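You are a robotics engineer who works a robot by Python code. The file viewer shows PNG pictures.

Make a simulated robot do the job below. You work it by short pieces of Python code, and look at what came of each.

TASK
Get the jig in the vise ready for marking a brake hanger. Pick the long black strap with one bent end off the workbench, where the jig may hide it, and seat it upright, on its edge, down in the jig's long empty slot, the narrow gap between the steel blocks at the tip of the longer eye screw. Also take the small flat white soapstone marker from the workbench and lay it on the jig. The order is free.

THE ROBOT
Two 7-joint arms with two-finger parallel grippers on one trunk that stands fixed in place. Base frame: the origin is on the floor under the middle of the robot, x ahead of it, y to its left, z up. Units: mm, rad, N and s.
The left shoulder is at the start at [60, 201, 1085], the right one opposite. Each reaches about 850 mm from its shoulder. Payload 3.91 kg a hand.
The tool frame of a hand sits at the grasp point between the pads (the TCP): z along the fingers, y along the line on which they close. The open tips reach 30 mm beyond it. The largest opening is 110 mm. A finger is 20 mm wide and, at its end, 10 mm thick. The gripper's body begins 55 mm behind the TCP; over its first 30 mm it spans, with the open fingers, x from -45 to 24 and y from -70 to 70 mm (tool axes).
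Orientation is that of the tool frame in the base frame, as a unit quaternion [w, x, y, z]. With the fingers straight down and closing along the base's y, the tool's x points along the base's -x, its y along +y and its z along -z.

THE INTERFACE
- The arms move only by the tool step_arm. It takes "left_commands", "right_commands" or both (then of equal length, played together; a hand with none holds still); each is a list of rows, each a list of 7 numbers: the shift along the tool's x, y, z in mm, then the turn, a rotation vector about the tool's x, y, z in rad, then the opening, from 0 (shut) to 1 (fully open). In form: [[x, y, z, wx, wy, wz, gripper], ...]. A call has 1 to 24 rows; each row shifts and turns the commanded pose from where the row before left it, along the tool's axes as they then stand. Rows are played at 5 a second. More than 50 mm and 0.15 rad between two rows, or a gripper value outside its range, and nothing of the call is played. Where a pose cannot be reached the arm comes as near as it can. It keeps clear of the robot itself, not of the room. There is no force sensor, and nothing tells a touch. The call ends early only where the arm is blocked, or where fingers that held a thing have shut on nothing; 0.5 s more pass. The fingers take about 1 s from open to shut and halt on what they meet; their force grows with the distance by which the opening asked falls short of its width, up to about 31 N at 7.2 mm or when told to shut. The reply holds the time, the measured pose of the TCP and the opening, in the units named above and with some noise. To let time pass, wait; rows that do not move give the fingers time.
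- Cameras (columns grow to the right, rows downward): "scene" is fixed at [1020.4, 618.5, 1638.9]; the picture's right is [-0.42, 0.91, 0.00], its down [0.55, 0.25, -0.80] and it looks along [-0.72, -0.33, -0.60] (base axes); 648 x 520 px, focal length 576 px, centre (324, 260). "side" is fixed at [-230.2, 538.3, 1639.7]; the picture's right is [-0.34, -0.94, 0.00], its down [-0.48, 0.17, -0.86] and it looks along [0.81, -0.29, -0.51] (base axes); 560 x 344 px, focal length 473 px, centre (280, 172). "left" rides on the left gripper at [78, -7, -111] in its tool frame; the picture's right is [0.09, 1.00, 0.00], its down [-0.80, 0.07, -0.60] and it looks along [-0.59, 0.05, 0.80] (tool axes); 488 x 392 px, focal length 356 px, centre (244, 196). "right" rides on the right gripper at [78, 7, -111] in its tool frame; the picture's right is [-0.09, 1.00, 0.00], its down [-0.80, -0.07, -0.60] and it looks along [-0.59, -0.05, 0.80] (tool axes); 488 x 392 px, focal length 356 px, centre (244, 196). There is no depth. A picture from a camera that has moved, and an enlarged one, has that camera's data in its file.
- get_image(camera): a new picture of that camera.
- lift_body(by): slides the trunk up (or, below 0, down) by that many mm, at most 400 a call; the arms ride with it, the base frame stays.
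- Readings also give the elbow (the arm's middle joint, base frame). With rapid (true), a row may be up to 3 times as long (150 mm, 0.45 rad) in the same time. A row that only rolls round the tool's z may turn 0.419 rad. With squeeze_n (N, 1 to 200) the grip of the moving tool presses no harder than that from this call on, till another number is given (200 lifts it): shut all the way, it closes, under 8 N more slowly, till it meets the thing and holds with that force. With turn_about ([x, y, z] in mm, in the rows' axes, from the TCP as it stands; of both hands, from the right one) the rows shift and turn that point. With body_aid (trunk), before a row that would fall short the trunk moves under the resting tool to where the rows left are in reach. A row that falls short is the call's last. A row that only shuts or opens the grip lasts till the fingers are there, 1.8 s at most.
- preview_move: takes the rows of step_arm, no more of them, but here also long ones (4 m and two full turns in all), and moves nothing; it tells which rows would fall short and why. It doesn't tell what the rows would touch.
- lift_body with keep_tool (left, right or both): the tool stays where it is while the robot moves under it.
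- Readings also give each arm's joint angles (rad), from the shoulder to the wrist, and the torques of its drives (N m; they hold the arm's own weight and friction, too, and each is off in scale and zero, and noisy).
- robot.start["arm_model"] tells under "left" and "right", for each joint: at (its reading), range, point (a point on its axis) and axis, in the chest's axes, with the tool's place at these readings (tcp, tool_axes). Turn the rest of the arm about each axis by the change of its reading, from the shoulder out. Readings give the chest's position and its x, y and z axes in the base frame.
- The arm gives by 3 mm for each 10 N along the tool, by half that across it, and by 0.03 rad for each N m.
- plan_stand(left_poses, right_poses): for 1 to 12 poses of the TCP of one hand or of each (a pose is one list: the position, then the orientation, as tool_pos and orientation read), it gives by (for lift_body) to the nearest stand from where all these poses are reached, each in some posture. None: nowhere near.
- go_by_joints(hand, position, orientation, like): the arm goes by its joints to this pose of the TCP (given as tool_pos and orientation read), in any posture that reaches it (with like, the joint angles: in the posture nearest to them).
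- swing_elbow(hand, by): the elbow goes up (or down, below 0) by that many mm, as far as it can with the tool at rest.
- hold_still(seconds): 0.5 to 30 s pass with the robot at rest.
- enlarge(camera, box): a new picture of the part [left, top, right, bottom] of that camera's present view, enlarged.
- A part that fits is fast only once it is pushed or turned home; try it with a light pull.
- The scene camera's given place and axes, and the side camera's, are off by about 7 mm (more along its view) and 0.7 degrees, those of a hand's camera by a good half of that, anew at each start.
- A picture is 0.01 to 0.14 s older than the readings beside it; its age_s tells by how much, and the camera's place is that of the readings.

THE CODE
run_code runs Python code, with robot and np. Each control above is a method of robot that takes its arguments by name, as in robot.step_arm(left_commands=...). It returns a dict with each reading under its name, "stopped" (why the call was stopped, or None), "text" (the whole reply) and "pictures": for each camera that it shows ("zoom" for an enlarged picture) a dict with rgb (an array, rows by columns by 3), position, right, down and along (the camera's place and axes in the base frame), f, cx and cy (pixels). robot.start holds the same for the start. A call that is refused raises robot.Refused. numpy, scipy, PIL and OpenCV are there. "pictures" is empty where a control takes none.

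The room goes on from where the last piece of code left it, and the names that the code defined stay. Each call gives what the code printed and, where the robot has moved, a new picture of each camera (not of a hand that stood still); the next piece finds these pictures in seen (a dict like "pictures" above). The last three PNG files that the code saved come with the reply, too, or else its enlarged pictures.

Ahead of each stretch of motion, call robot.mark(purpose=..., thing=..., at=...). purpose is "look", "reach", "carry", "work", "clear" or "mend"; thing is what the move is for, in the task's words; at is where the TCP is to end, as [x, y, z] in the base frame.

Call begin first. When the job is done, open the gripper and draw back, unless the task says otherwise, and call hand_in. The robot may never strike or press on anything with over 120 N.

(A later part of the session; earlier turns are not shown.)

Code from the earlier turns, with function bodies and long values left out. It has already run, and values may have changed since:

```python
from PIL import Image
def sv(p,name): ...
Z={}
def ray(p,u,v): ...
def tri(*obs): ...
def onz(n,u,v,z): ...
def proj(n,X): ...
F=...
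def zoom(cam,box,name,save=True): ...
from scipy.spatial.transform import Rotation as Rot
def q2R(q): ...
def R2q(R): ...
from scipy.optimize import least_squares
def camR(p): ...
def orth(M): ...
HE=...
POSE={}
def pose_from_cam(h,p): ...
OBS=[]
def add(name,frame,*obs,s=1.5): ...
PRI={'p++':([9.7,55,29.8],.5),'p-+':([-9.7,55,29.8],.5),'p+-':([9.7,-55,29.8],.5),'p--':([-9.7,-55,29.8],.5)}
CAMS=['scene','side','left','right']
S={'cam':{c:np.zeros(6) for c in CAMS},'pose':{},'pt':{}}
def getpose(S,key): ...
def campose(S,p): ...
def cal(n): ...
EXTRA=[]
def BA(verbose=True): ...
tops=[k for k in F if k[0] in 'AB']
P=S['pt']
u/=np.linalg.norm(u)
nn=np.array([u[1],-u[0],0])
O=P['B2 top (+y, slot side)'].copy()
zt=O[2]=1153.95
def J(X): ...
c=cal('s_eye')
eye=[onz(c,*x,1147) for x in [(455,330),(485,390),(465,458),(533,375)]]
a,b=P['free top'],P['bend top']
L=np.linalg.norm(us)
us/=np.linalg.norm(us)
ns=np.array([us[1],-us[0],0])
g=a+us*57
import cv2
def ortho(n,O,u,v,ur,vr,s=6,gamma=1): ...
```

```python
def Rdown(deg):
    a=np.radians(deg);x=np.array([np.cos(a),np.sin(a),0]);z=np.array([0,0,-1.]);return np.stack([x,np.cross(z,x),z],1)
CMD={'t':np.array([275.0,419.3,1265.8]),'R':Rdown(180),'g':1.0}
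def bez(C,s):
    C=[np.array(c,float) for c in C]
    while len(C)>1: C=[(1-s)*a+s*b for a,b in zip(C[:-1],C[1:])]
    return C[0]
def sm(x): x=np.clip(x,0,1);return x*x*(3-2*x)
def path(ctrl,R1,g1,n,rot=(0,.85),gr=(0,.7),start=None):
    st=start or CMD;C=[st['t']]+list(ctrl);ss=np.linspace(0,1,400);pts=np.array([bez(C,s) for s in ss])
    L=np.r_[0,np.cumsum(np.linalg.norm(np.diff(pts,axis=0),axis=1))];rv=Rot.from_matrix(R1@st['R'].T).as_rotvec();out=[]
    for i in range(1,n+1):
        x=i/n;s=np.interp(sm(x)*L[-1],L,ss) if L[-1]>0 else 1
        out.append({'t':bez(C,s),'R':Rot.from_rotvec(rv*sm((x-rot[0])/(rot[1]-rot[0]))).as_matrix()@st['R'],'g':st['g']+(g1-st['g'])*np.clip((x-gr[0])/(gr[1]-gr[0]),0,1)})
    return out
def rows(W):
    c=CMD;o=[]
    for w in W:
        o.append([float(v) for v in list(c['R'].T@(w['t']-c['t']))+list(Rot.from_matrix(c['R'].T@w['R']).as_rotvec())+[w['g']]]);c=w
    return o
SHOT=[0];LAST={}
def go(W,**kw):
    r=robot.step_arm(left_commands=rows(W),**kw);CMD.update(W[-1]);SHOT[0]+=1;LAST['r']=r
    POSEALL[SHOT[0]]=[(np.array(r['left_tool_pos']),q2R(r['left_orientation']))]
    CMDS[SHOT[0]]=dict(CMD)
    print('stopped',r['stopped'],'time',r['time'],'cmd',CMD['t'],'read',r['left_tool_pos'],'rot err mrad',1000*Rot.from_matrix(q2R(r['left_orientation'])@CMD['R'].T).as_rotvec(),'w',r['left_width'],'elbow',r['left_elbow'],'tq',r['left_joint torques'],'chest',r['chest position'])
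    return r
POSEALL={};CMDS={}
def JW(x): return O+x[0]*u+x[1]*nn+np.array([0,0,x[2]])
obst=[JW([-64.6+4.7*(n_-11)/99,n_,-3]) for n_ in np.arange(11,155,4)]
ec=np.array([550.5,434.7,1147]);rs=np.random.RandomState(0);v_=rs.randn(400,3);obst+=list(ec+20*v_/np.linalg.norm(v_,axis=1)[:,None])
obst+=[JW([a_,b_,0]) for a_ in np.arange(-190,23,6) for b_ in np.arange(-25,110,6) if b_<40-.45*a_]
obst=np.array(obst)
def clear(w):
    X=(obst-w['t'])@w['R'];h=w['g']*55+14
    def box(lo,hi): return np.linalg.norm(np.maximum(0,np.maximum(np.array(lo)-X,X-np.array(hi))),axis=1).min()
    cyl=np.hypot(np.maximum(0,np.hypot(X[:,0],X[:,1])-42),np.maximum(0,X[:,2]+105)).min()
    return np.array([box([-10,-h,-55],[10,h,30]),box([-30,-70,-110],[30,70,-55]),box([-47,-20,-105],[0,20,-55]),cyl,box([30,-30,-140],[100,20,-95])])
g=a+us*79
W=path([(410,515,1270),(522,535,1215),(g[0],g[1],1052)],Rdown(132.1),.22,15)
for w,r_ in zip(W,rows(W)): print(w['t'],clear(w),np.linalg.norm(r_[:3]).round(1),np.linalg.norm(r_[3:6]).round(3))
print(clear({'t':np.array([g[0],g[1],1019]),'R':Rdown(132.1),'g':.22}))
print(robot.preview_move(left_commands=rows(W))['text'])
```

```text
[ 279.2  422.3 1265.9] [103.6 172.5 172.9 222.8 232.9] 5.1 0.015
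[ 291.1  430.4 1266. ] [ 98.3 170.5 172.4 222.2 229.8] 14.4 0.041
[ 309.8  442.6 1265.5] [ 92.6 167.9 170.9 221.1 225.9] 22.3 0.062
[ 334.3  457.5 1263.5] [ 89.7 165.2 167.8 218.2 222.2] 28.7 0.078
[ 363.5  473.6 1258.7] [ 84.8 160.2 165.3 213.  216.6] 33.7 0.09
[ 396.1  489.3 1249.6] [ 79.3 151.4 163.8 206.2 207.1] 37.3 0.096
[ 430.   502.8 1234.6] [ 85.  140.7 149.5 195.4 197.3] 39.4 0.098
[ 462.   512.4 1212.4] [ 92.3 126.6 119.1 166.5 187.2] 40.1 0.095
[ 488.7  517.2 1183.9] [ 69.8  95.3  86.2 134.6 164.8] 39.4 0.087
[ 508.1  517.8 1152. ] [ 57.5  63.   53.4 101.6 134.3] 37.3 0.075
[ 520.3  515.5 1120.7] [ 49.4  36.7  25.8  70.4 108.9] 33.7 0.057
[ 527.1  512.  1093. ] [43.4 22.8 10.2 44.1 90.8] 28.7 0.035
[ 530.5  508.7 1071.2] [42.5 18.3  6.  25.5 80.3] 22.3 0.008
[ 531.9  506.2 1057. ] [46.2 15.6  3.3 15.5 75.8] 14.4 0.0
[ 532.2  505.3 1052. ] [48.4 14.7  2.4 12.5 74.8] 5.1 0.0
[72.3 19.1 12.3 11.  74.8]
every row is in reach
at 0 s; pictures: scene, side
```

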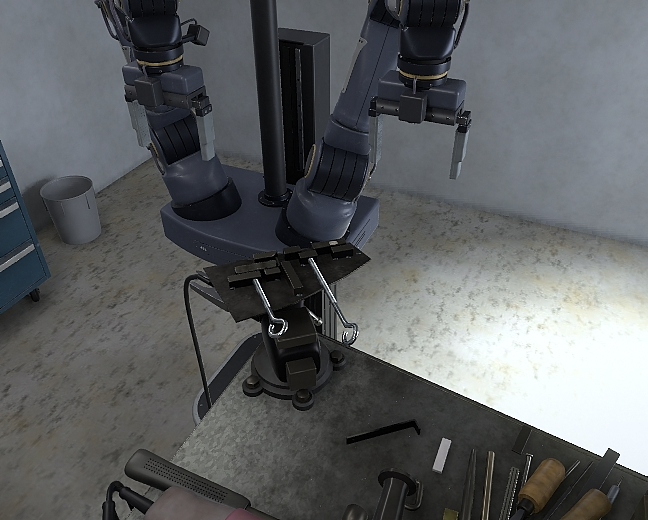

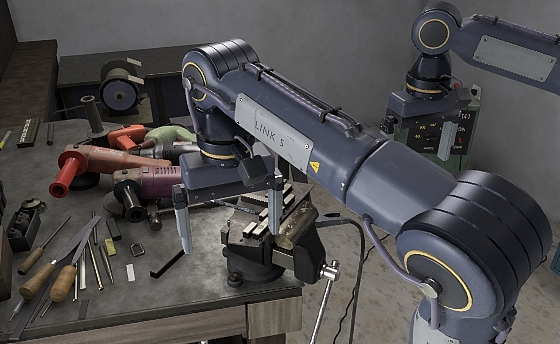

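```python
pre=g+15*us+8*ns;pre[2]=1068
W=path([(400,515,1270),(505,550,1215),pre],Rdown(132.1),.22,14)
print(np.min([clear(w) for w in W],axis=0),max(np.linalg.norm(r_[:3]) for r_ in rows(W)))
robot.mark(purpose='reach',thing='long black strap',at=[float(g[0]),float(g[1]),1020.0])
r=go(W)
def Zs(cam,box,name,save=True):
    p=zoom(cam,box,name,save);p['shot']=SHOT[0];return p
def full(cam,name):
    p=dict(robot.get_image(camera=cam)['pictures'][cam]);p['cam']=cam;p['shot']=SHOT[0];Z[name]=p;return p
def reg():
    k=SHOT[0];p=full('left','left%d'%k);POSE[('left',k)]=POSEALL[k]+[pose_from_cam('left',p)]
    print('pose from cam',POSE[('left',k)][1][0],1000*Rot.from_matrix(POSE[('left',k)][1][1]@CMD['R'].T).as_rotvec())
reg();print(r['text']);print(r['pictures'].keys())
```

```text
[55.2 29.7 19.3 34.6 91.4] 40.992381275103725
stopped None time 4.0 cmd [ 528.1  521.8 1068. ] read [527.1, 520.2, 1067.8] rot err mrad [ 0.8  1.8 -0. ] w 23.7 elbow [244.9, 386.2, 1303.7] tq [-5.28, -17.42, 1.77, -5.75, 0.09, -0.24, 0.04] chest [1.9, 1.3, 1085.0]
pose from cam [ 527.7  519.8 1068.8] [-0.7  2.   1.6]
time: 4.0
left_tool_pos: [527.1, 520.2, 1067.8]
left_orientation: [-0.001, 0.406, 0.914, 0.0]
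left_width: 23.7
left_joint angles: [0.496, 0.667, 0.072, 0.836, -0.36, 1.487, -1.278]
left_joint torques: [-5.28, -17.42, 1.77, -5.75, 0.09, -0.24, 0.04]
left_elbow: [244.9, 386.2, 1303.7]
right_tool_pos: [371.7, 63.4, 1265.9]
right_orientation: [-0.001, 0.001, 1.0, -0.002]
right_width: 109.8
right_joint angles: [-0.948, 0.559, -0.108, 1.059, -0.176, 1.789, 0.831]
right_joint torques: [-2.91, -10.18, 0.6, -7.36, 0.12, 0.06, -0.02]
right_elbow: [163.8, -162.4, 1402.3]
left joints allow a turn about the tool's z of: [1.745, -4.538]
trunk travel left (down, up): [-529.0, 61.0]
chest position: [1.9, 1.3, 1085.0]
chest axes: [[1.0, 0.0, -0.0019], [0.0, 1.0, -0.0013], [0.0019, 0.0013, 1.0]]
dict_keys([])
at 4 s; pictures: scene, left, side
```

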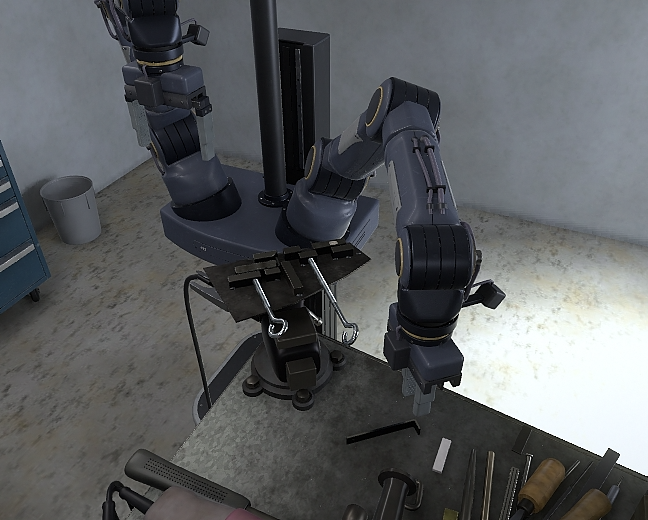

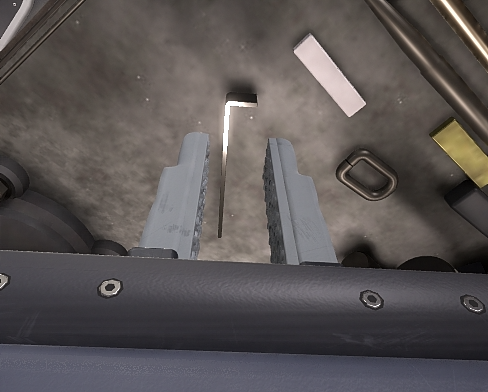

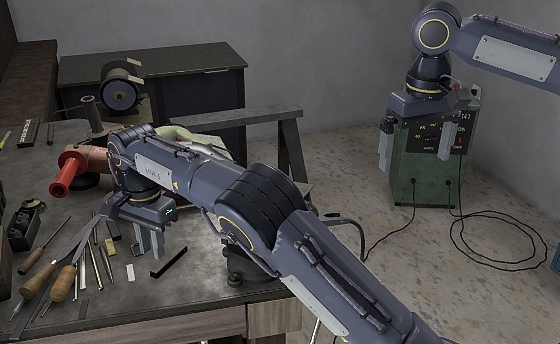

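```python
Zs('left',[195,82,297,164],'l1_a');Zs('scene',[338,372,458,480],'s1_a');Zs('side',[115,225,205,285],'d1_a');
```

```text
at 4 s; pictures: l1_a.png, s1_a.png, d1_a.png
```

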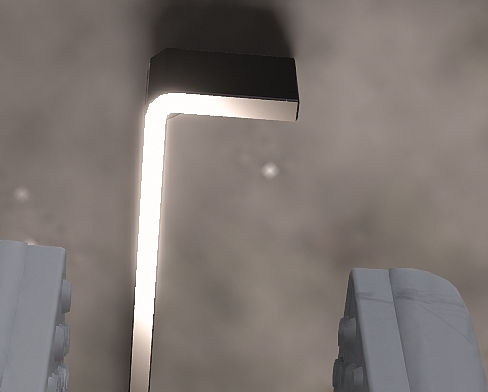

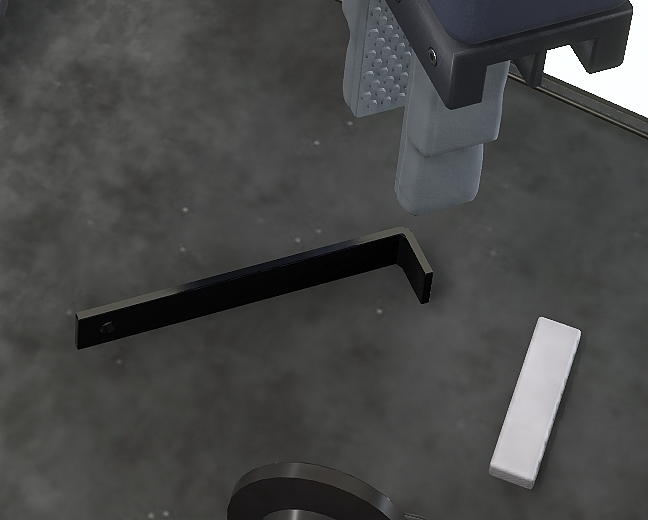

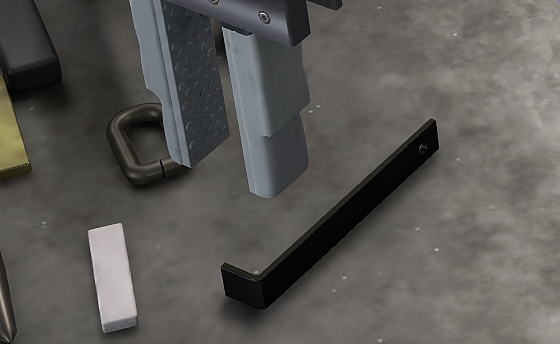

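```python
Zs('left',[190,165,292,247],'l1_b');Zs('left',[275,28,390,120],'l1_c');Zs('scene',[375,345,483,431],'s1_b');
```

```text
at 4 s; pictures: l1_b.png, l1_c.png, s1_b.png
```

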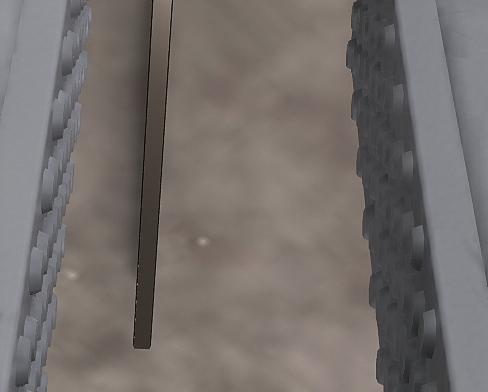

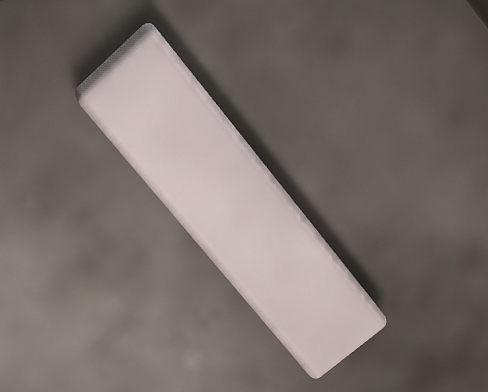

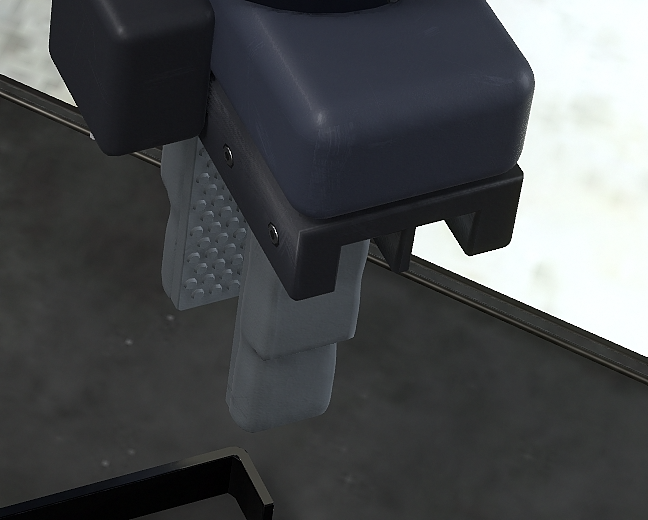

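```python
OBS[:]=[o for o in OBS if o[0] not in('free top','free bot','bend top','tip top')]
def cen(n,u_,v_,r=5):
    im=np.asarray(Z[n]['rgb']).astype(float).mean(2);w=im[v_-r:v_+r+1,u_-r:u_+r+1];w=np.maximum(w-(np.median(w)+w.max())/2,0);yy,xx=np.mgrid[-r:r+1,-r:r+1]
    return (n,u_+(w*xx).sum()/w.sum()+.5,v_+(w*yy).sum()/w.sum()+.5)
add('spA','w',cen('l1_a',269,171,10),cen('s1_a',379,311),cen('l_strap',259,155),cen('d1_a',256,272,3),s=1)
add('spB','w',cen('l1_a',22,193,10),cen('s1_a',319,231),cen('l_strap',187,122),cen('d1_a',345,249),s=1)
add('spD','w',cen('l1_b',202,241,10),cen('s1_a',117,363),s=1)
add('spE','w',cen('l1_b',72,275,8),cen('s1_a',69,312,3),s=1)
add('spF','w',cen('s1_a',316,143),cen('l_strap',123,43),cen('d_strap',380,282),s=1)
add('s_fto','w',('l1_b',133,348),('s1_a',75,313),('d1_a',436,121))
add('s_fti','w',('l1_b',151,349),('s1_a',78,320),('d1_a',430,119),('l_strap',51,262))
add('s_fbo','w',('d1_a',439,148),('l_strap',47,234))
add('s_tto','w',('l1_a',299,101),('s1_a',433,272),('d1_a',220,267),('l_strap',300,163))
add('s_tti','w',('l1_a',297,121),('s1_a',425,274),('d1_a',224,262),('l_strap',295,166))
add('s_tbo','w',('l1_a',294,57),('s1_a',429,302),('d1_a',225,295))
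add('q+-','left',('l1_a',66,247),('d1_a',250,191),s=2)
add('q++','left',('l1_a',352,268),('d1_a',191,167),s=2)
add('q-+','left',('d1_a',229,137),s=2)
add('q--','left',('s1_b',180,311),s=2)
for sx in '+-':
    for sy in '+-':
        PRI['q'+sx+sy]=([float(sx+'9.7'),float(sy+'12.5'),29.8],.4);PRI['p'+sx+sy]=([float(sx+'9.7'),float(sy+'55.6'),29.8],.4)
add('b3','left',('s1_b',228,156));add('b4','left',('s1_b',274,233))
add('mk1','w',('l1_c',153,32),s=4);add('mk2','w',('l1_c',79,99),s=4)
OBS[-1],OBS[-2]=('mk1',)+OBS[-1][1:],('mk2',)+OBS[-2][1:]
add('mk3','w',('l1_c',387,323),s=4);add('mk4','w',('l1_c',315,381),s=4)
BA()
```

```text
cost 284.6950432673087 353 171
  big ('spB', 'w', 'l1_a', np.float64(22.046574667323807), np.float64(194.271315919172), 1) [-0.   2.6]
  big ('spB', 'w', 'l_strap', np.float64(184.77935222672065), np.float64(122.12348178137651), 1) [13.4 -9.5]
  big ('spB', 'w', 'd1_a', np.float64(348.802752293578), np.float64(253.6422018348624), 1) [-14.3  35.1]
  big ('spF', 'w', 'l_strap', np.float64(119.35833333333333), np.float64(45.300000000000004), 1) [59.1 -2.2]
scene [ 3.1  3.5  0.9  8.1 -5.7  6.1] [2.2 2.2 1.3 2.6 2.5 1.3]
side [ 2.6 -3.8  2.6  2.8  3.1 -3.3] [1.3 1.6 1.2 2.  1.5 1.4]
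left [ 2.  -2.5  1.9  3.1  7.1  7.3] [0.4 0.4 0.4 2.1 1.8 2. ]
right [-0.6  0.3  6.5  0.3  2.5 -1.6] [0.5 0.5 0.7 3.6 3.6 3.7]
('left', 0) [ 274.6  419.4 1265.5] [-1.4 -0.4 -0.3  0.7  0.6  0.2]
('left', 1) [ 527.6  519.8 1068.6] [ 0.5 -0.4  0.8 -0.8  0.   1. ]
('right', 0) [ 371.6   63.8 1266. ] [-0.2  0.4  0.1  1.2 -0.3  0.3]
A1 top (+y, far) [ 418.3  299.3 1153.3] [0.6 0.5 0.5]
A2 top (+y, far side) [ 373.4  351.  1153.4] [0.5 0.4 0.5]
A2 top (+y, slot side) [ 383.2  359.2 1153.4] [0.5 0.4 0.5]
A2 top (-y, far side) [ 406.3  313.2 1153.7] [0.5 0.5 0.5]
A2 top (-y, slot side) [ 416.2  321.6 1153.3] [0.6 0.5 0.5]
B1 top (+y, slot) [ 418.9  325.8 1153.4] [0.6 0.5 0.5]
B2 top (+y, slot side) [ 383.3  366.4 1153.2] [0.5 0.4 0.5]
B2 top (-y, screw side) [ 412.2  350.7 1153.2] [0.5 0.4 0.5]
B2 top (-y, slot side) [ 403.5  343.4 1153.6] [0.5 0.4 0.5]
B2 top near-left(+y,screw side) [ 392.   373.5 1153.4] [0.5 0.4 0.4]
b1 [-22.7 -46.3 -63.9] [1.1 0.8 0.7]
b2 [-28.4 -23.5 -66.3] [0.2 0.5 0.5]
b3 [-23.7  25.2 -64.2] [0.6 0.5 0.6]
b4 [-23.6  45.9 -64.3] [0.6 0.5 0.6]
f1 [ 22.9 -46.1 -63.3] [1.6 1.  1.1]
f2 [ 22.9 -25.6 -63.4] [1.2 0.6 1. ]
f3 [ 23.3  25.3 -63.7] [0.6 0.3 0.5]
f4 [ 23.4  45.9 -63.7] [0.5 0.4 0.5]
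mk1 [525.3 561.7 984.3] [0.6 0.6 0.8]
mk2 [525.1 573.2 984.8] [0.6 0.6 0.8]
mk3 [575.5 574.1 985. ] [0.7 0.6 0.8]
mk4 [576.1 562.5 984.4] [0.7 0.6 0.8]
p++ [ 9.8 55.9 29.9] [0.3 0.3 0.3]
p+- [  9.7 -55.8  29.8] [0.2 0.2 0.3]
p-+ [-9.9 55.8 29.8] [0.3 0.2 0.3]
p-- [ -9.7 -55.7  29.7] [0.3 0.2 0.3]
plate c1 [ 388.2  400.5 1139.2] [0.5 0.4 0.5]
plate c2 [ 361.7  355.2 1139.5] [0.5 0.4 0.5]
q++ [ 9.7 12.7 29.7] [0.3 0.2 0.4]
q+- [  9.7 -12.8  29.8] [0.3 0.2 0.4]
q-+ [-9.6 12.5 29.9] [0.4 0.4 0.4]
q-- [ -9.6 -12.5  29.7] [0.3 0.3 0.4]
s_fbo [584.1 447.  980.4] [3.5 0.6 3.2]
s_fti [585.9 448.5 993.9] [0.6 0.6 0.7]
s_fto [584.  446.7 993.9] [0.6 0.6 0.8]
s_tbo [530.2 531.8 980.4] [0.6 0.5 0.8]
s_tti [531.8 530.1 993.7] [0.6 0.5 0.8]
s_tto [530.3 531.8 993.6] [0.6 0.5 0.8]
spA [538.8 520.1 980.2] [0.6 0.5 0.7]
spB [520.2 495.5 980.7] [0.6 0.5 0.8]
spD [584.5 460.2 980.5] [0.6 0.6 0.8]
spE [575.5 441.4 980.6] [0.6 0.6 0.8]
spF [490.3 484.4 980.5] [0.6 0.5 0.7]
at 4 s; pictures: none, as the robot has not moved
```

```python
OBS[:]=[o for o in OBS if not((o[0]=='spB' and o[2] in('l_strap','d1_a')) or (o[0]=='spF' and o[2]=='l_strap') or o[0]=='b2')]
BA(False);P=S['pt'];t,R=getpose(S,('left',1))
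np.set_printoptions(precision=2)
for k in P:
    if k[0] in 'sm': print(k,P[k],R.T@(P[k]-t))
c=cal('l1_a');ztop=np.mean([P[k][2] for k in('s_fti','s_fto','s_tti','s_tto')])
e1=[onz(c,*x,ztop) for x in[(144,125),(166,125)]];e0=[onz(cal('l1_b'),*x,ztop) for x in[(133,348),(151,349)]]
a=np.mean(e0,0);us=np.mean(e1,0)-a;us/=np.linalg.norm(us);ns=np.array([us[1],-us[0],0])
print(a,np.degrees(np.arctan2(us[1],us[0])),np.linalg.norm(e1[0]-e1[1]),np.linalg.norm(e0[0]-e0[1]),'tool yaw',np.degrees(np.arctan2(R[1,0],R[0,0])),R[:,2]*1000)
print([((P[k]-a)@us,(P[k]-a)@ns) for k in('s_tti','s_tto')])
g=a+78*us;print(g)
```

```text
cost 28.72539828001254 345 168
scene [ 2.4  3.3  0.6  7.9 -4.8  5.9] [2.1 2.2 1.3 2.6 2.5 1.3]
side [ 2.5 -4.   2.8  2.5  3.4 -3.4] [1.3 1.6 1.2 2.  1.5 1.4]
left [ 2.2 -2.6  2.   2.9  6.1  7.9] [0.4 0.4 0.4 2.1 1.8 2. ]
right [-0.6  0.2  6.6  0.2  2.4 -1.5] [0.5 0.5 0.7 3.6 3.6 3.7]
('left', 0) [ 274.6  419.4 1265.6] [-1.4 -0.4 -0.2  0.5  0.3  0.6]
('left', 1) [ 527.6  519.8 1068.5] [ 0.5 -0.4  0.7 -0.5 -0.   0.4]
('right', 0) [ 371.6   63.8 1266. ] [-0.2  0.4  0.1  1.2 -0.3  0.3]
mk1 [525.32 561.6  984.28] [32.35 26.45 84.21]
mk2 [525.17 573.07 984.8 ] [40.96 34.03 83.69]
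mk3 [575.58 574.   984.95] [ 7.85 72.05 83.45]
mk4 [576.17 562.35 984.3 ] [-1.19 64.67 84.09]
s_fbo [585.63 446.69 979.07] [-93.33  -5.88  89.26]
s_fti [585.76 448.37 993.68] [-92.15  -4.67  74.66]
s_fto [583.88 446.63 993.64] [-92.19  -7.24  74.7 ]
s_tbo [530.11 531.84 980.26] [ 7.06 10.04 88.2 ]
s_tti [531.78 530.08 993.63] [ 4.65 10.09 74.83]
s_tto [530.22 531.76 993.47] [ 6.95 10.07 75.  ]
spA [538.79 520.07 980.12] [-7.49  8.59 88.33]
spB [519.93 495.68 980.29] [-12.93 -21.76  88.18]
spD [584.32 460.13 980.26] [-82.48   2.16  88.08]
spE [575.35 441.27 980.33] [-90.46 -17.14  88.02]
spF [489.75 484.67 980.11] [ -0.85 -51.52  88.41]
[584.91 447.48 993.6 ] 132.05443234779213 2.4775200060579863 2.619207591942525 tool yaw 132.12046321491795 [   -1.82     0.36 -1000.  ]
[(np.float64(96.91857488505454), np.float64(15.880161789556183)), (np.float64(99.21481152248543), np.float64(15.852479039016043))]
[532.66 505.39 993.6 ]
at 4 s; pictures: none, as the robot has not moved
```

```python
off=t-CMD['t']
tg=np.array([g[0],g[1],ztop+30-5.5])-off
W=path([(CMD['t']+tg)/2+np.array([0,0,-6]),tg],Rdown(132.05),.14,6)
print(np.min([clear(w) for w in W],axis=0))
r=go(W);reg()
Zs('left',[190,80,300,170],'l2_a');Zs('scene',[338,382,446,468],'s2_a');Zs('side',[120,228,210,284],'d2_a');
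```

```text
[55.97 20.06 11.14 12.78 75.74]
stopped None time 5.7 cmd [ 533.23  507.37 1017.64] read [532.6, 506.5, 1018.7] rot err mrad [-2.84  3.45  0.84] w 15.1 elbow [249.1, 388.4, 1292.9] tq [-5.04, -17.56, 1.94, -5.83, 0.14, -0.11, 0.0] chest [2.0, 1.3, 1085.0]
pose from cam [ 532.94  505.71 1019.87] [-3.63  3.92  2.48]
at 6 s; pictures: scene, left, side, l2_a.png, s2_a.png, d2_a.png
```

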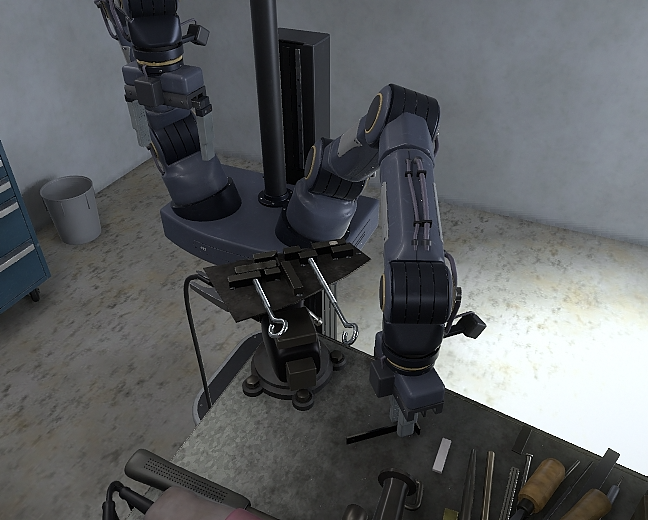

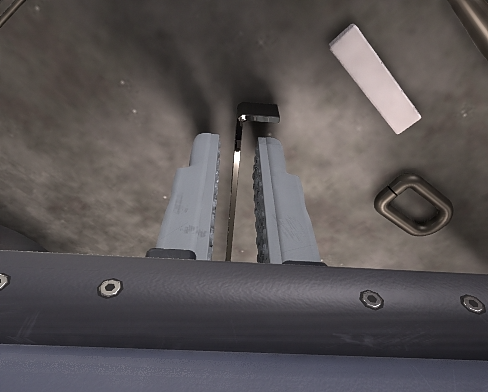

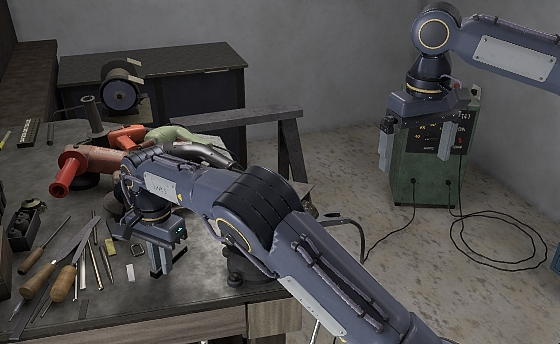

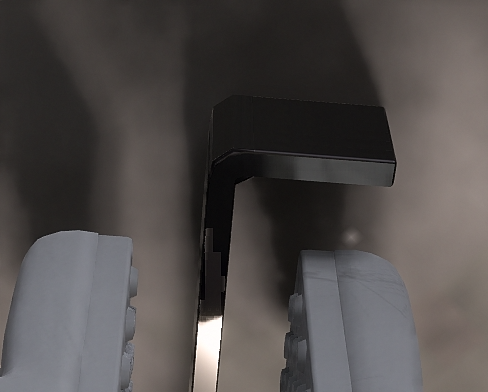

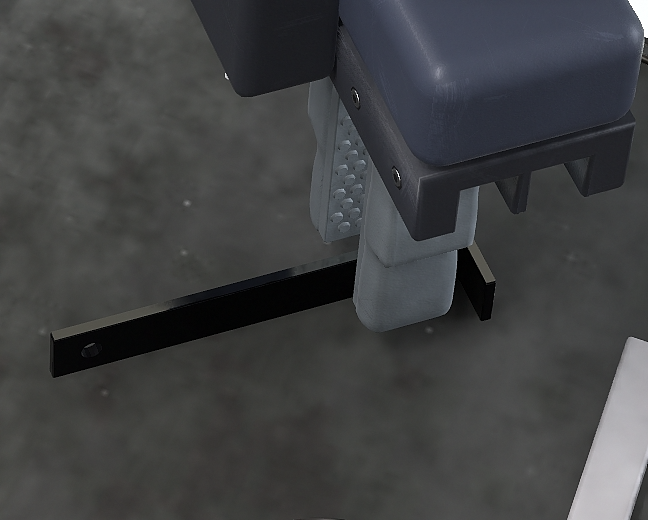

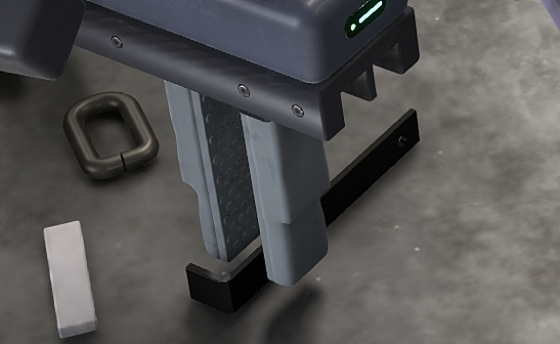

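```python
add('spA','w',cen('l2_a',351,236,10),s=1)
add('s_tto','w',('l2_a',396,162));add('s_tti','w',('l2_a',393,187));add('s_tbo','w',('l2_a',384,106))
add('b3','left',('s2_a',356,98));add('b4','left',('s2_a',397,177))
add('f1','left',('d2_a',298,111));add('f2','left',('d2_a',244,90));add('f3','left',('d2_a',117,42))
add('mk3','w',('left2',421,117),s=1.2);add('mk4','w',('left2',398,135),s=1.2)
add('spB','w',cen('left2',*[int(x) for x in proj(cal('left2'),P['spB'])],1),s=50)
add('spF','w',cen('left2',134,111,3),s=.6)
OBS[:]=[o for o in OBS if o[5]<10]
BA(False);P=S['pt'];t,R=getpose(S,('left',2))
for k in P:
    if k[:2]=='s_': print(k,P[k],R.T@(P[k]-t))
```

```text
cost 31.710594999441774 381 174
scene [ 3.04  2.88  0.38  7.36 -5.51  5.95] [2.   2.07 1.11 2.39 2.35 1.19]
side [ 2.39 -4.22  2.41  2.26  3.39 -3.73] [1.27 1.56 1.15 1.83 1.44 1.24]
left [ 2.14 -2.45  1.96  3.59  6.37  8.2 ] [0.34 0.35 0.39 1.86 1.61 1.89]
right [-0.64  0.36  6.52  0.57  2.52 -1.33] [0.48 0.46 0.65 3.59 3.56 3.62]
('left', 0) [ 274.62  419.49 1265.61] [-1.38 -0.31 -0.19  0.51  0.1   0.68]
('left', 1) [ 527.48  519.98 1068.43] [ 0.38 -0.22  0.63 -0.26 -0.12  0.49]
('left', 2) [ 532.8   505.87 1019.32] [ 0.2  -0.63  0.62 -0.38  0.51  0.55]
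('right', 0) [ 371.65   63.78 1266.05] [-0.15  0.38  0.15  1.23 -0.31  0.36]
s_fbo [585.43 446.85 979.04] [-79.09  -0.35  40.26]
s_fti [585.73 448.51 993.52] [-78.05   0.91  25.77]
s_fto [583.85 446.76 993.49] [-78.09  -1.66  25.82]
s_tbo [530.05 531.99 980.09] [21.2  15.69 39.16]
s_tti [531.75 530.23 993.51] [18.76 15.7  25.73]
s_tto [530.16 531.94 993.3 ] [21.1  15.67 25.95]
at 6 s; pictures: none, as the robot has not moved
```

```python
t1=CMD['t']+CMD['R']@np.array([0,-0.3,1.2])
r=go([{'t':t1,'R':CMD['R'],'g':.08},{'t':t1,'R':CMD['R'],'g':0.0}]);reg()
Zs('left',[190,80,300,170],'l3_a');Zs('scene',[338,382,446,468],'s3_a');
```

```text
stopped None time 6.4 cmd [ 533.01  507.17 1016.44] read [531.7, 506.8, 1018.0] rot err mrad [-1.63 -3.65  0.84] w 1.5 elbow [248.2, 387.1, 1294.7] tq [-5.67, -16.15, 1.99, -6.0, 0.12, -0.25, 0.05] chest [2.0, 1.3, 1085.0]
pose from cam [ 530.28  506.18 1018.87] [-1.12 -1.91  0.56]
at 6 s; pictures: scene, left, side, l3_a.png, s3_a.png
```

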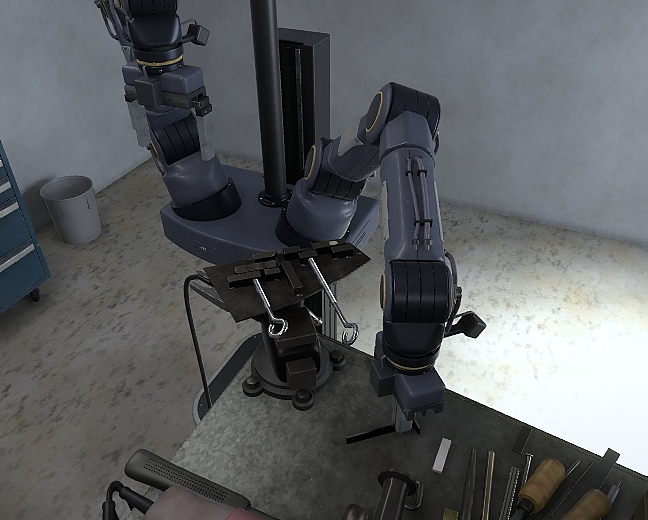

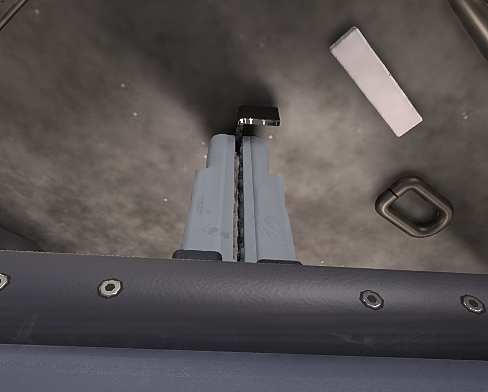

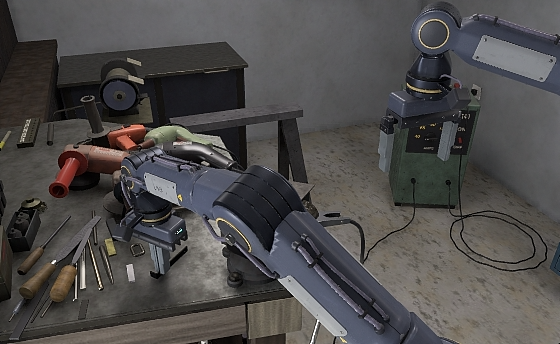

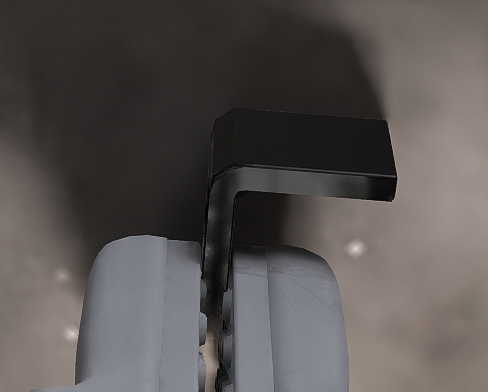

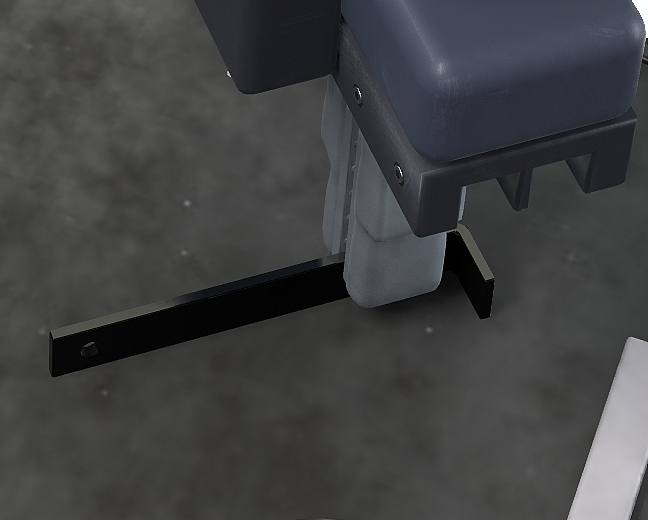

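```python
def jigframe():
    global u,nn,O,zt
    P=S['pt'];u=P['A2 top (+y, slot side)']-P['A2 top (-y, slot side)']+P['A2 top (+y, far side)']-P['A1 top (+y, far)']+P['B2 top (+y, slot side)']-P['B1 top (+y, slot)'];u[2]=0;u/=np.linalg.norm(u)
    nn=np.array([u[1],-u[0],0]);O=P['B2 top (+y, slot side)'].copy();zt=O[2]=np.mean([P[k][2] for k in tops]);print(O,np.degrees(np.arctan2(u[1],u[0])))
jigframe()
def clear_s(w):
    X=(obst-w['t'])@w['R']
    def box(lo,hi): return np.linalg.norm(np.maximum(0,np.maximum(np.array(lo)-X,X-np.array(hi))),axis=1).min()
    return min(box([-80,-2,24],[22,2,39]),box([17,0,24],[22,17,39]))
yaw=np.degrees(np.arctan2(u[1],u[0]))
hov=JW([-16.7,-2.35,38.5+10])-np.array([-.5,-1,.8])
W=path([(522,540,1120),(520,545,1270),(hov[0]+5,hov[1]+8,1285),hov],Rdown(yaw),0.0,17,gr=(0,.01))
for w,r_ in zip(W,rows(W)): print(w['t'],clear(w),round(clear_s(w),1),np.linalg.norm(r_[:3]).round(1))
print(robot.preview_move(left_commands=rows(W))['text'])
```

```text
[ 383.25  366.39 1153.44] 131.11657568756442
[ 532.61  508.36 1020.28] [74.68 20.36 13.68 13.88 76.91] 134.7 4.0
[ 531.51  511.53 1031.24] [69.4  20.27 10.7  17.21 80.1 ] 124.4 11.5
[ 529.83  515.77 1048.55] [61.45 24.17 13.08 22.24 84.53] 108.1 17.9
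[ 527.41  519.87 1071.4 ] [56.67 28.89 17.56 34.84 90.97] 86.6 23.3
[ 523.79  522.31 1098.84] [ 57.34  33.6   21.21  55.43 102.77] 60.9 27.8
[ 518.18  521.3  1129.54] [ 58.78  47.76  36.11  81.15 119.86] 32.6 31.2
[ 509.67  514.97 1161.51] [ 57.69  69.98  60.51 108.89 140.43] 4.0 33.7
[ 497.57  501.97 1191.83] [ 57.    94.35  87.05 136.04 161.34] 0.0 35.1
[ 482.03  482.37 1217.19] [ 62.1  115.3  109.75 160.13 179.15] 16.4 35.6
[ 464.2   458.01 1235.14] [ 73.84 129.91 128.99 179.21 188.67] 45.2 35.1
[ 445.69  431.61 1244.81] [ 68.99 137.68 145.99 192.54 189.33] 54.6 33.7
[ 428.11  405.91 1246.47] [ 62.71 142.64 147.52 197.52 187.84] 53.5 31.2
[ 412.94  383.4  1240.91] [ 56.96 141.96 141.96 191.96 182.01] 48.0 27.7
[ 401.69  366.53 1229.58] [ 45.63 130.63 130.63 180.63 170.63] 36.6 23.2
[ 395.44  357.08 1215.87] [ 31.92 116.92 116.92 166.92 156.92] 22.9 17.8
[ 393.31  353.81 1205.13] [ 21.18 106.18 106.18 156.18 146.18] 12.2 11.4
[ 392.96  353.26 1201.14] [ 17.19 102.19 102.19 152.19 142.19] 8.2 4.0
every row is in reach
at 6 s; pictures: scene, side
```

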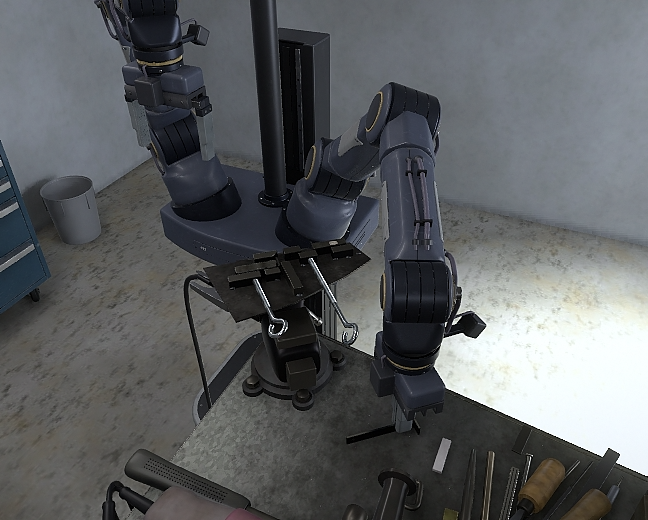

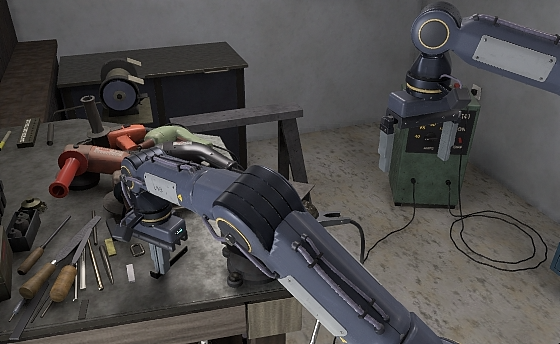

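```python
hov[2]+=2
ctrl=[(503,548,1095),(462,565,1255),(hov[0]+2,hov[1]+6,1280),hov]
Wf=path(ctrl,Rdown(yaw),0.0,80,gr=(0,.01))
cm=np.min([clear(w) for w in Wf],axis=0);cs=[clear_s(w) for w in Wf];print(cm,np.array(cs).round(0))
W=path(ctrl,Rdown(yaw),0.0,17,gr=(0,.01))
if min(cs[:65])>22 and cm.min()>11:
    robot.mark(purpose='carry',thing='long black strap',at=[float(hov[0]),float(hov[1]),1184.0])
    r=go(W);reg()
    Zs('left',[170,70,320,190],'l4_a');Zs('scene',[266,212,374,298],'s4_a');Zs('side',[220,190,310,246],'d4_a')
```

```text
[19.19 21.18 13.24 12.72 75.82] [138. 138. 137. 136. 135. 133. 131. 129. 127. 124. 121. 118. 115. 111. 107. 103.  99.  94.  90.  85.  80.  75.  70.  65.  59.  54.  48.  43.  37.
  32.  28.  23.  18.  15.  13.  11.  11.  12.  13.  15.  18.  23.  28.  32.  34.  36.  38.  40.  42.  44.  45.  45.  45.  46.  47.  47.  48.  48.
  47.  47.  46.  44.  43.  41.  39.  37.  34.  31.  29.  26.  23.  21.  19.  16.  15.  13.  12.  11.  10.  10.]
at 6 s; pictures: none, as the robot has not moved
```

```python
ctrl=[(497,553,1090),(432,590,1250),(hov[0]+2,hov[1]+6,1280),hov]
Wf=path(ctrl,Rdown(yaw),0.0,80,gr=(0,.01))
cm=np.min([clear(w) for w in Wf],axis=0);cs=[clear_s(w) for w in Wf];print(cm,np.array(cs).round(0))
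W=path(ctrl,Rdown(yaw),0.0,17,gr=(0,.01));print([w['t'] for w in W[:4]])
if min(cs[:65])>22 and cm.min()>11:
    robot.mark(purpose='carry',thing='long black strap',at=[float(hov[0]),float(hov[1]),1184.0])
    r=go(W);reg()
    Zs('left',[170,70,320,190],'l4_a');Zs('scene',[266,212,374,298],'s4_a');Zs('side',[220,190,310,246],'d4_a')
```

```text
[19.19 21.2  14.36 12.73 75.84] [138. 138. 137. 136. 135. 133. 132. 130. 127. 125. 122. 119. 116. 112. 109. 105. 101.  97.  92.  88.  83.  79.  74.  69.  64.  60.  55.  51.  47.
  43.  39.  35.  32.  30.  28.  27.  28.  28.  30.  31.  33.  36.  39.  43.  45.  45.  46.  46.  47.  48.  46.  45.  44.  45.  45.  46.  46.  47.
  46.  46.  45.  44.  42.  41.  39.  36.  34.  32.  29.  26.  24.  21.  19.  17.  15.  13.  12.  11.  10.  10.]
[array([ 531.47,  509.1 , 1019.61]), array([ 527.08,  514.25, 1028.79]), array([ 520.15,  521.3 , 1043.58]), array([ 510.93,  528.66, 1063.57])]
stopped None time 10.3 cmd [ 392.96  353.26 1203.14] read [392.9, 353.4, 1203.9] rot err mrad [-3.64  1.65 -2.56] w 1.5 elbow [82.0, 322.7, 1398.2] tq [-2.36, -8.35, 2.15, -6.15, 0.16, -0.24, 0.01] chest [1.4, 0.9, 1085.0]
pose from cam [ 391.86  352.85 1203.34] [-1.57  2.59 -0.36]
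at 10 s; pictures: scene, left, side, l4_a.png, s4_a.png, d4_a.png
```

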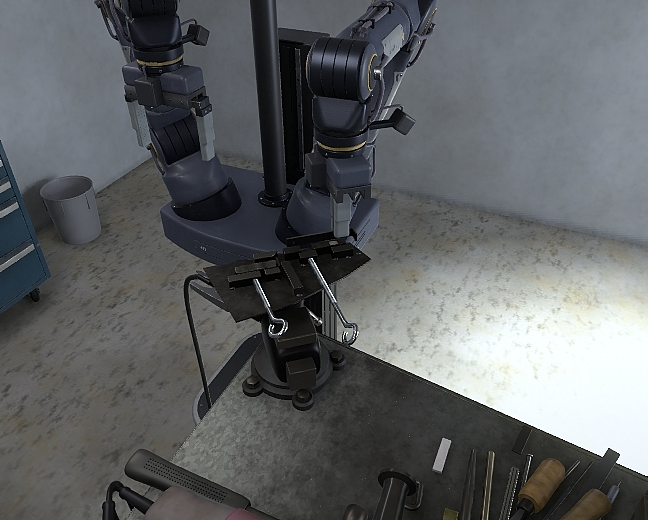

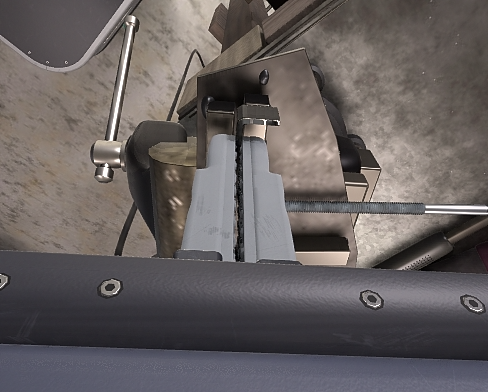

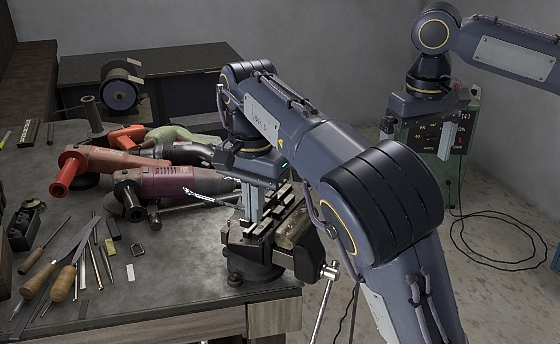

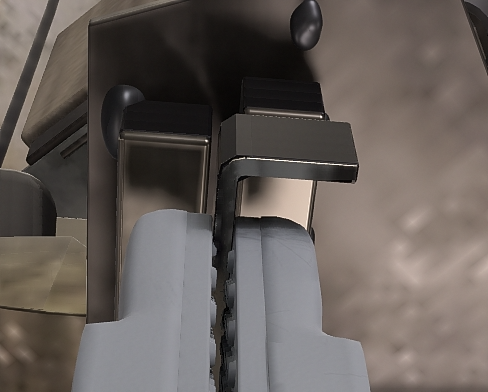

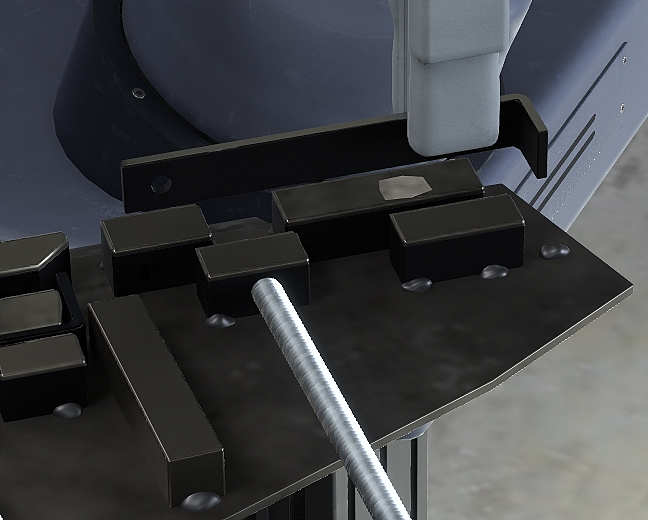

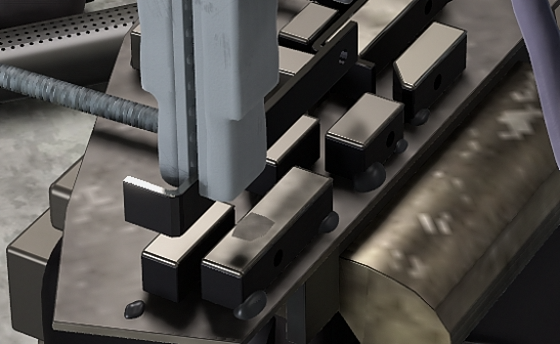

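```python
Zs('left',[200,80,290,152],'l4_b',False);Zs('left',[185,40,325,152],'l4_c',False);Zs('side',[222,186,312,242],'d4_b',False)
add('h_fto','w',('s4_a',121,160),('d4_a',358,22))
add('h_fti','w',('s4_a',123,166),('d4_a',351,20))
add('h_tto','w',('s4_a',548,130),('d4_a',122,180),('l4_a',358,166))
add('h_tti','w',('s4_a',538,132),('d4_a',127,175),('l4_a',356,184))
add('h_tbo','w',('s4_a',546,177),('d4_a',125,221),('l4_a',350,123))
add('plate c2','w',('l4_a',88,26),s=2)
add('A2 top (+y, slot side)','w',('l4_a',209,138),s=2.5);add('A2 top (+y, far side)','w',('l4_a',120,131),s=2.5)
add('B2 top (+y, slot side)','w',('l4_a',243,109),s=2.5);add('B2 top near-left(+y,screw side)','w',('l4_a',324,114),s=2.5)
add('bead','w',('l4_a',306,24),('s4_a',555,251),('d4_a',135,309),('l_jig',381,160),s=2)
BA(False);P=S['pt'];jigframe();t,R=getpose(S,('left',4))
for k in P:
    if k[:2]=='h_' or k in tops or k=='bead': print(k,J(P[k]),R.T@(P[k]-t))
print('tool',J(t),np.degrees(np.arctan2(R[1,0],R[0,0])),1000*np.array([R[:,2]@u,R[:,2]@nn]))
def big(n,k=2,gamma=.55,lines=(),crop=None):
    im=np.asarray(Z[n]['rgb']).astype('uint8');im=cv2.resize(im,None,fx=k,fy=k,interpolation=cv2.INTER_CUBIC);im=(255*(im/255.)**gamma).astype('uint8');c=cal(n)
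    for A,B,col in lines:
        cv2.line(im,tuple(int(x) for x in np.round((proj(c,A)*k-.5)*16)),tuple(int(x) for x in np.round((proj(c,B)*k-.5)*16)),col,1,cv2.LINE_AA,4)
    if crop: im=im[crop[1]*k:crop[3]*k,crop[0]*k:crop[2]*k]
    return im
def prism(poly,z0,z1,f,col):
    L=[]
    for p_,q_ in zip(poly,poly[1:]+poly[:1]):
        L+=[(f([*p_,z0]),f([*q_,z0]),col),(f([*p_,z1]),f([*q_,z1]),col),(f([*p_,z0]),f([*p_,z1]),col)]
    return L
def rect(a,b,c,d): return [(a,c),(b,c),(b,d),(a,d)]
def blocks():
    L=[]
    for b_ in[(-31,0,0,12),(-79,-54,0,12),(-55.5,-5,-17.8,-4.5),(-97.7,-73.4,-17.8,-4.5)]: L+=prism(rect(*b_),0,-14,JW,(0,255,0))
    return L
for i,n in enumerate(['s4_a','d4_a','l4_b']): Image.fromarray(big(n,2,lines=blocks())).save('v%d.png'%i)
```

```text
cost 38.15332418524315 449 204
scene [ 3.55  3.2   0.56  7.62 -6.02  6.07] [1.92 1.96 1.08 2.28 2.28 1.18]
side [ 2.17 -4.19  2.41  2.26  3.56 -3.7 ] [1.22 1.52 1.13 1.8  1.41 1.24]
left [ 2.14 -2.42  1.99  3.69  6.33  8.28] [0.34 0.34 0.39 1.83 1.6  1.85]
right [-0.63  0.38  6.54  0.6   2.5  -1.32] [0.48 0.46 0.65 3.59 3.55 3.61]
('left', 0) [ 274.7   419.59 1265.54] [-1.3  -0.21 -0.26  0.54  0.1   0.68]
('left', 1) [ 527.49  520.04 1068.4 ] [ 0.39 -0.16  0.6  -0.26 -0.13  0.54]
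('left', 2) [ 532.8   505.94 1019.31] [ 0.2  -0.56  0.61 -0.36  0.5   0.54]
('left', 3) [ 530.99  506.49 1018.43] [-0.71 -0.31  0.43  0.25  0.87 -0.14]
('left', 4) [ 392.34  352.82 1203.76] [-0.56 -0.58 -0.14  0.98  0.5   1.03]
('right', 0) [ 371.63   63.84 1266.04] [-0.17  0.44  0.14  1.23 -0.31  0.36]
[ 383.32  366.42 1153.38] 131.13418553128375
A1 top (+y, far) [-73.53 -17.72  -0.06] [-57.35 -15.29  50.53]
A2 top (+y, far side) [ -4.94 -17.49  -0.01] [ 11.24 -15.18  50.43]
A2 top (+y, slot side) [-5.18 -4.75 -0.02] [11.02 -2.45 50.41]
A2 top (-y, far side) [-55.1  -17.62   0.27] [-38.93 -15.23  50.19]
A2 top (-y, slot side) [-55.34  -4.66  -0.06] [-39.14  -2.26  50.47]
B1 top (+y, slot) [-53.93   0.14   0.05] [-37.73   2.53  50.35]
B2 top (+y, slot side) [ 0.    0.   -0.16] [16.21  2.29 50.52]
B2 top (-y, screw side) [-30.76  11.56  -0.19] [-14.53  13.91  50.53]
B2 top (-y, slot side) [-30.58   0.18   0.21] [-14.38   2.52  50.17]
B2 top near-left(+y,screw side) [-0.19 11.38 -0.04] [16.04 13.67 50.36]
bead [  8.51   8.63 -12.95] [24.74 10.95 63.27]
h_fti [-94.8   -1.49  26.23] [-78.62   0.89  24.2 ]
h_fto [-94.72  -3.87  26.33] [-78.53  -1.49  24.1 ]
h_tbo [ 4.18 13.52 12.79] [20.41 15.76 37.52]
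h_tti [ 1.82 13.55 26.33] [18.04 15.75 23.99]
h_tto [ 4.27 13.46 26.36] [20.48 15.66 23.96]
tool [-16.17  -2.15  50.38] 131.02889654769564 [-0.59 -3.38]
at 10 s; pictures: v0.png, v1.png, v2.png
```

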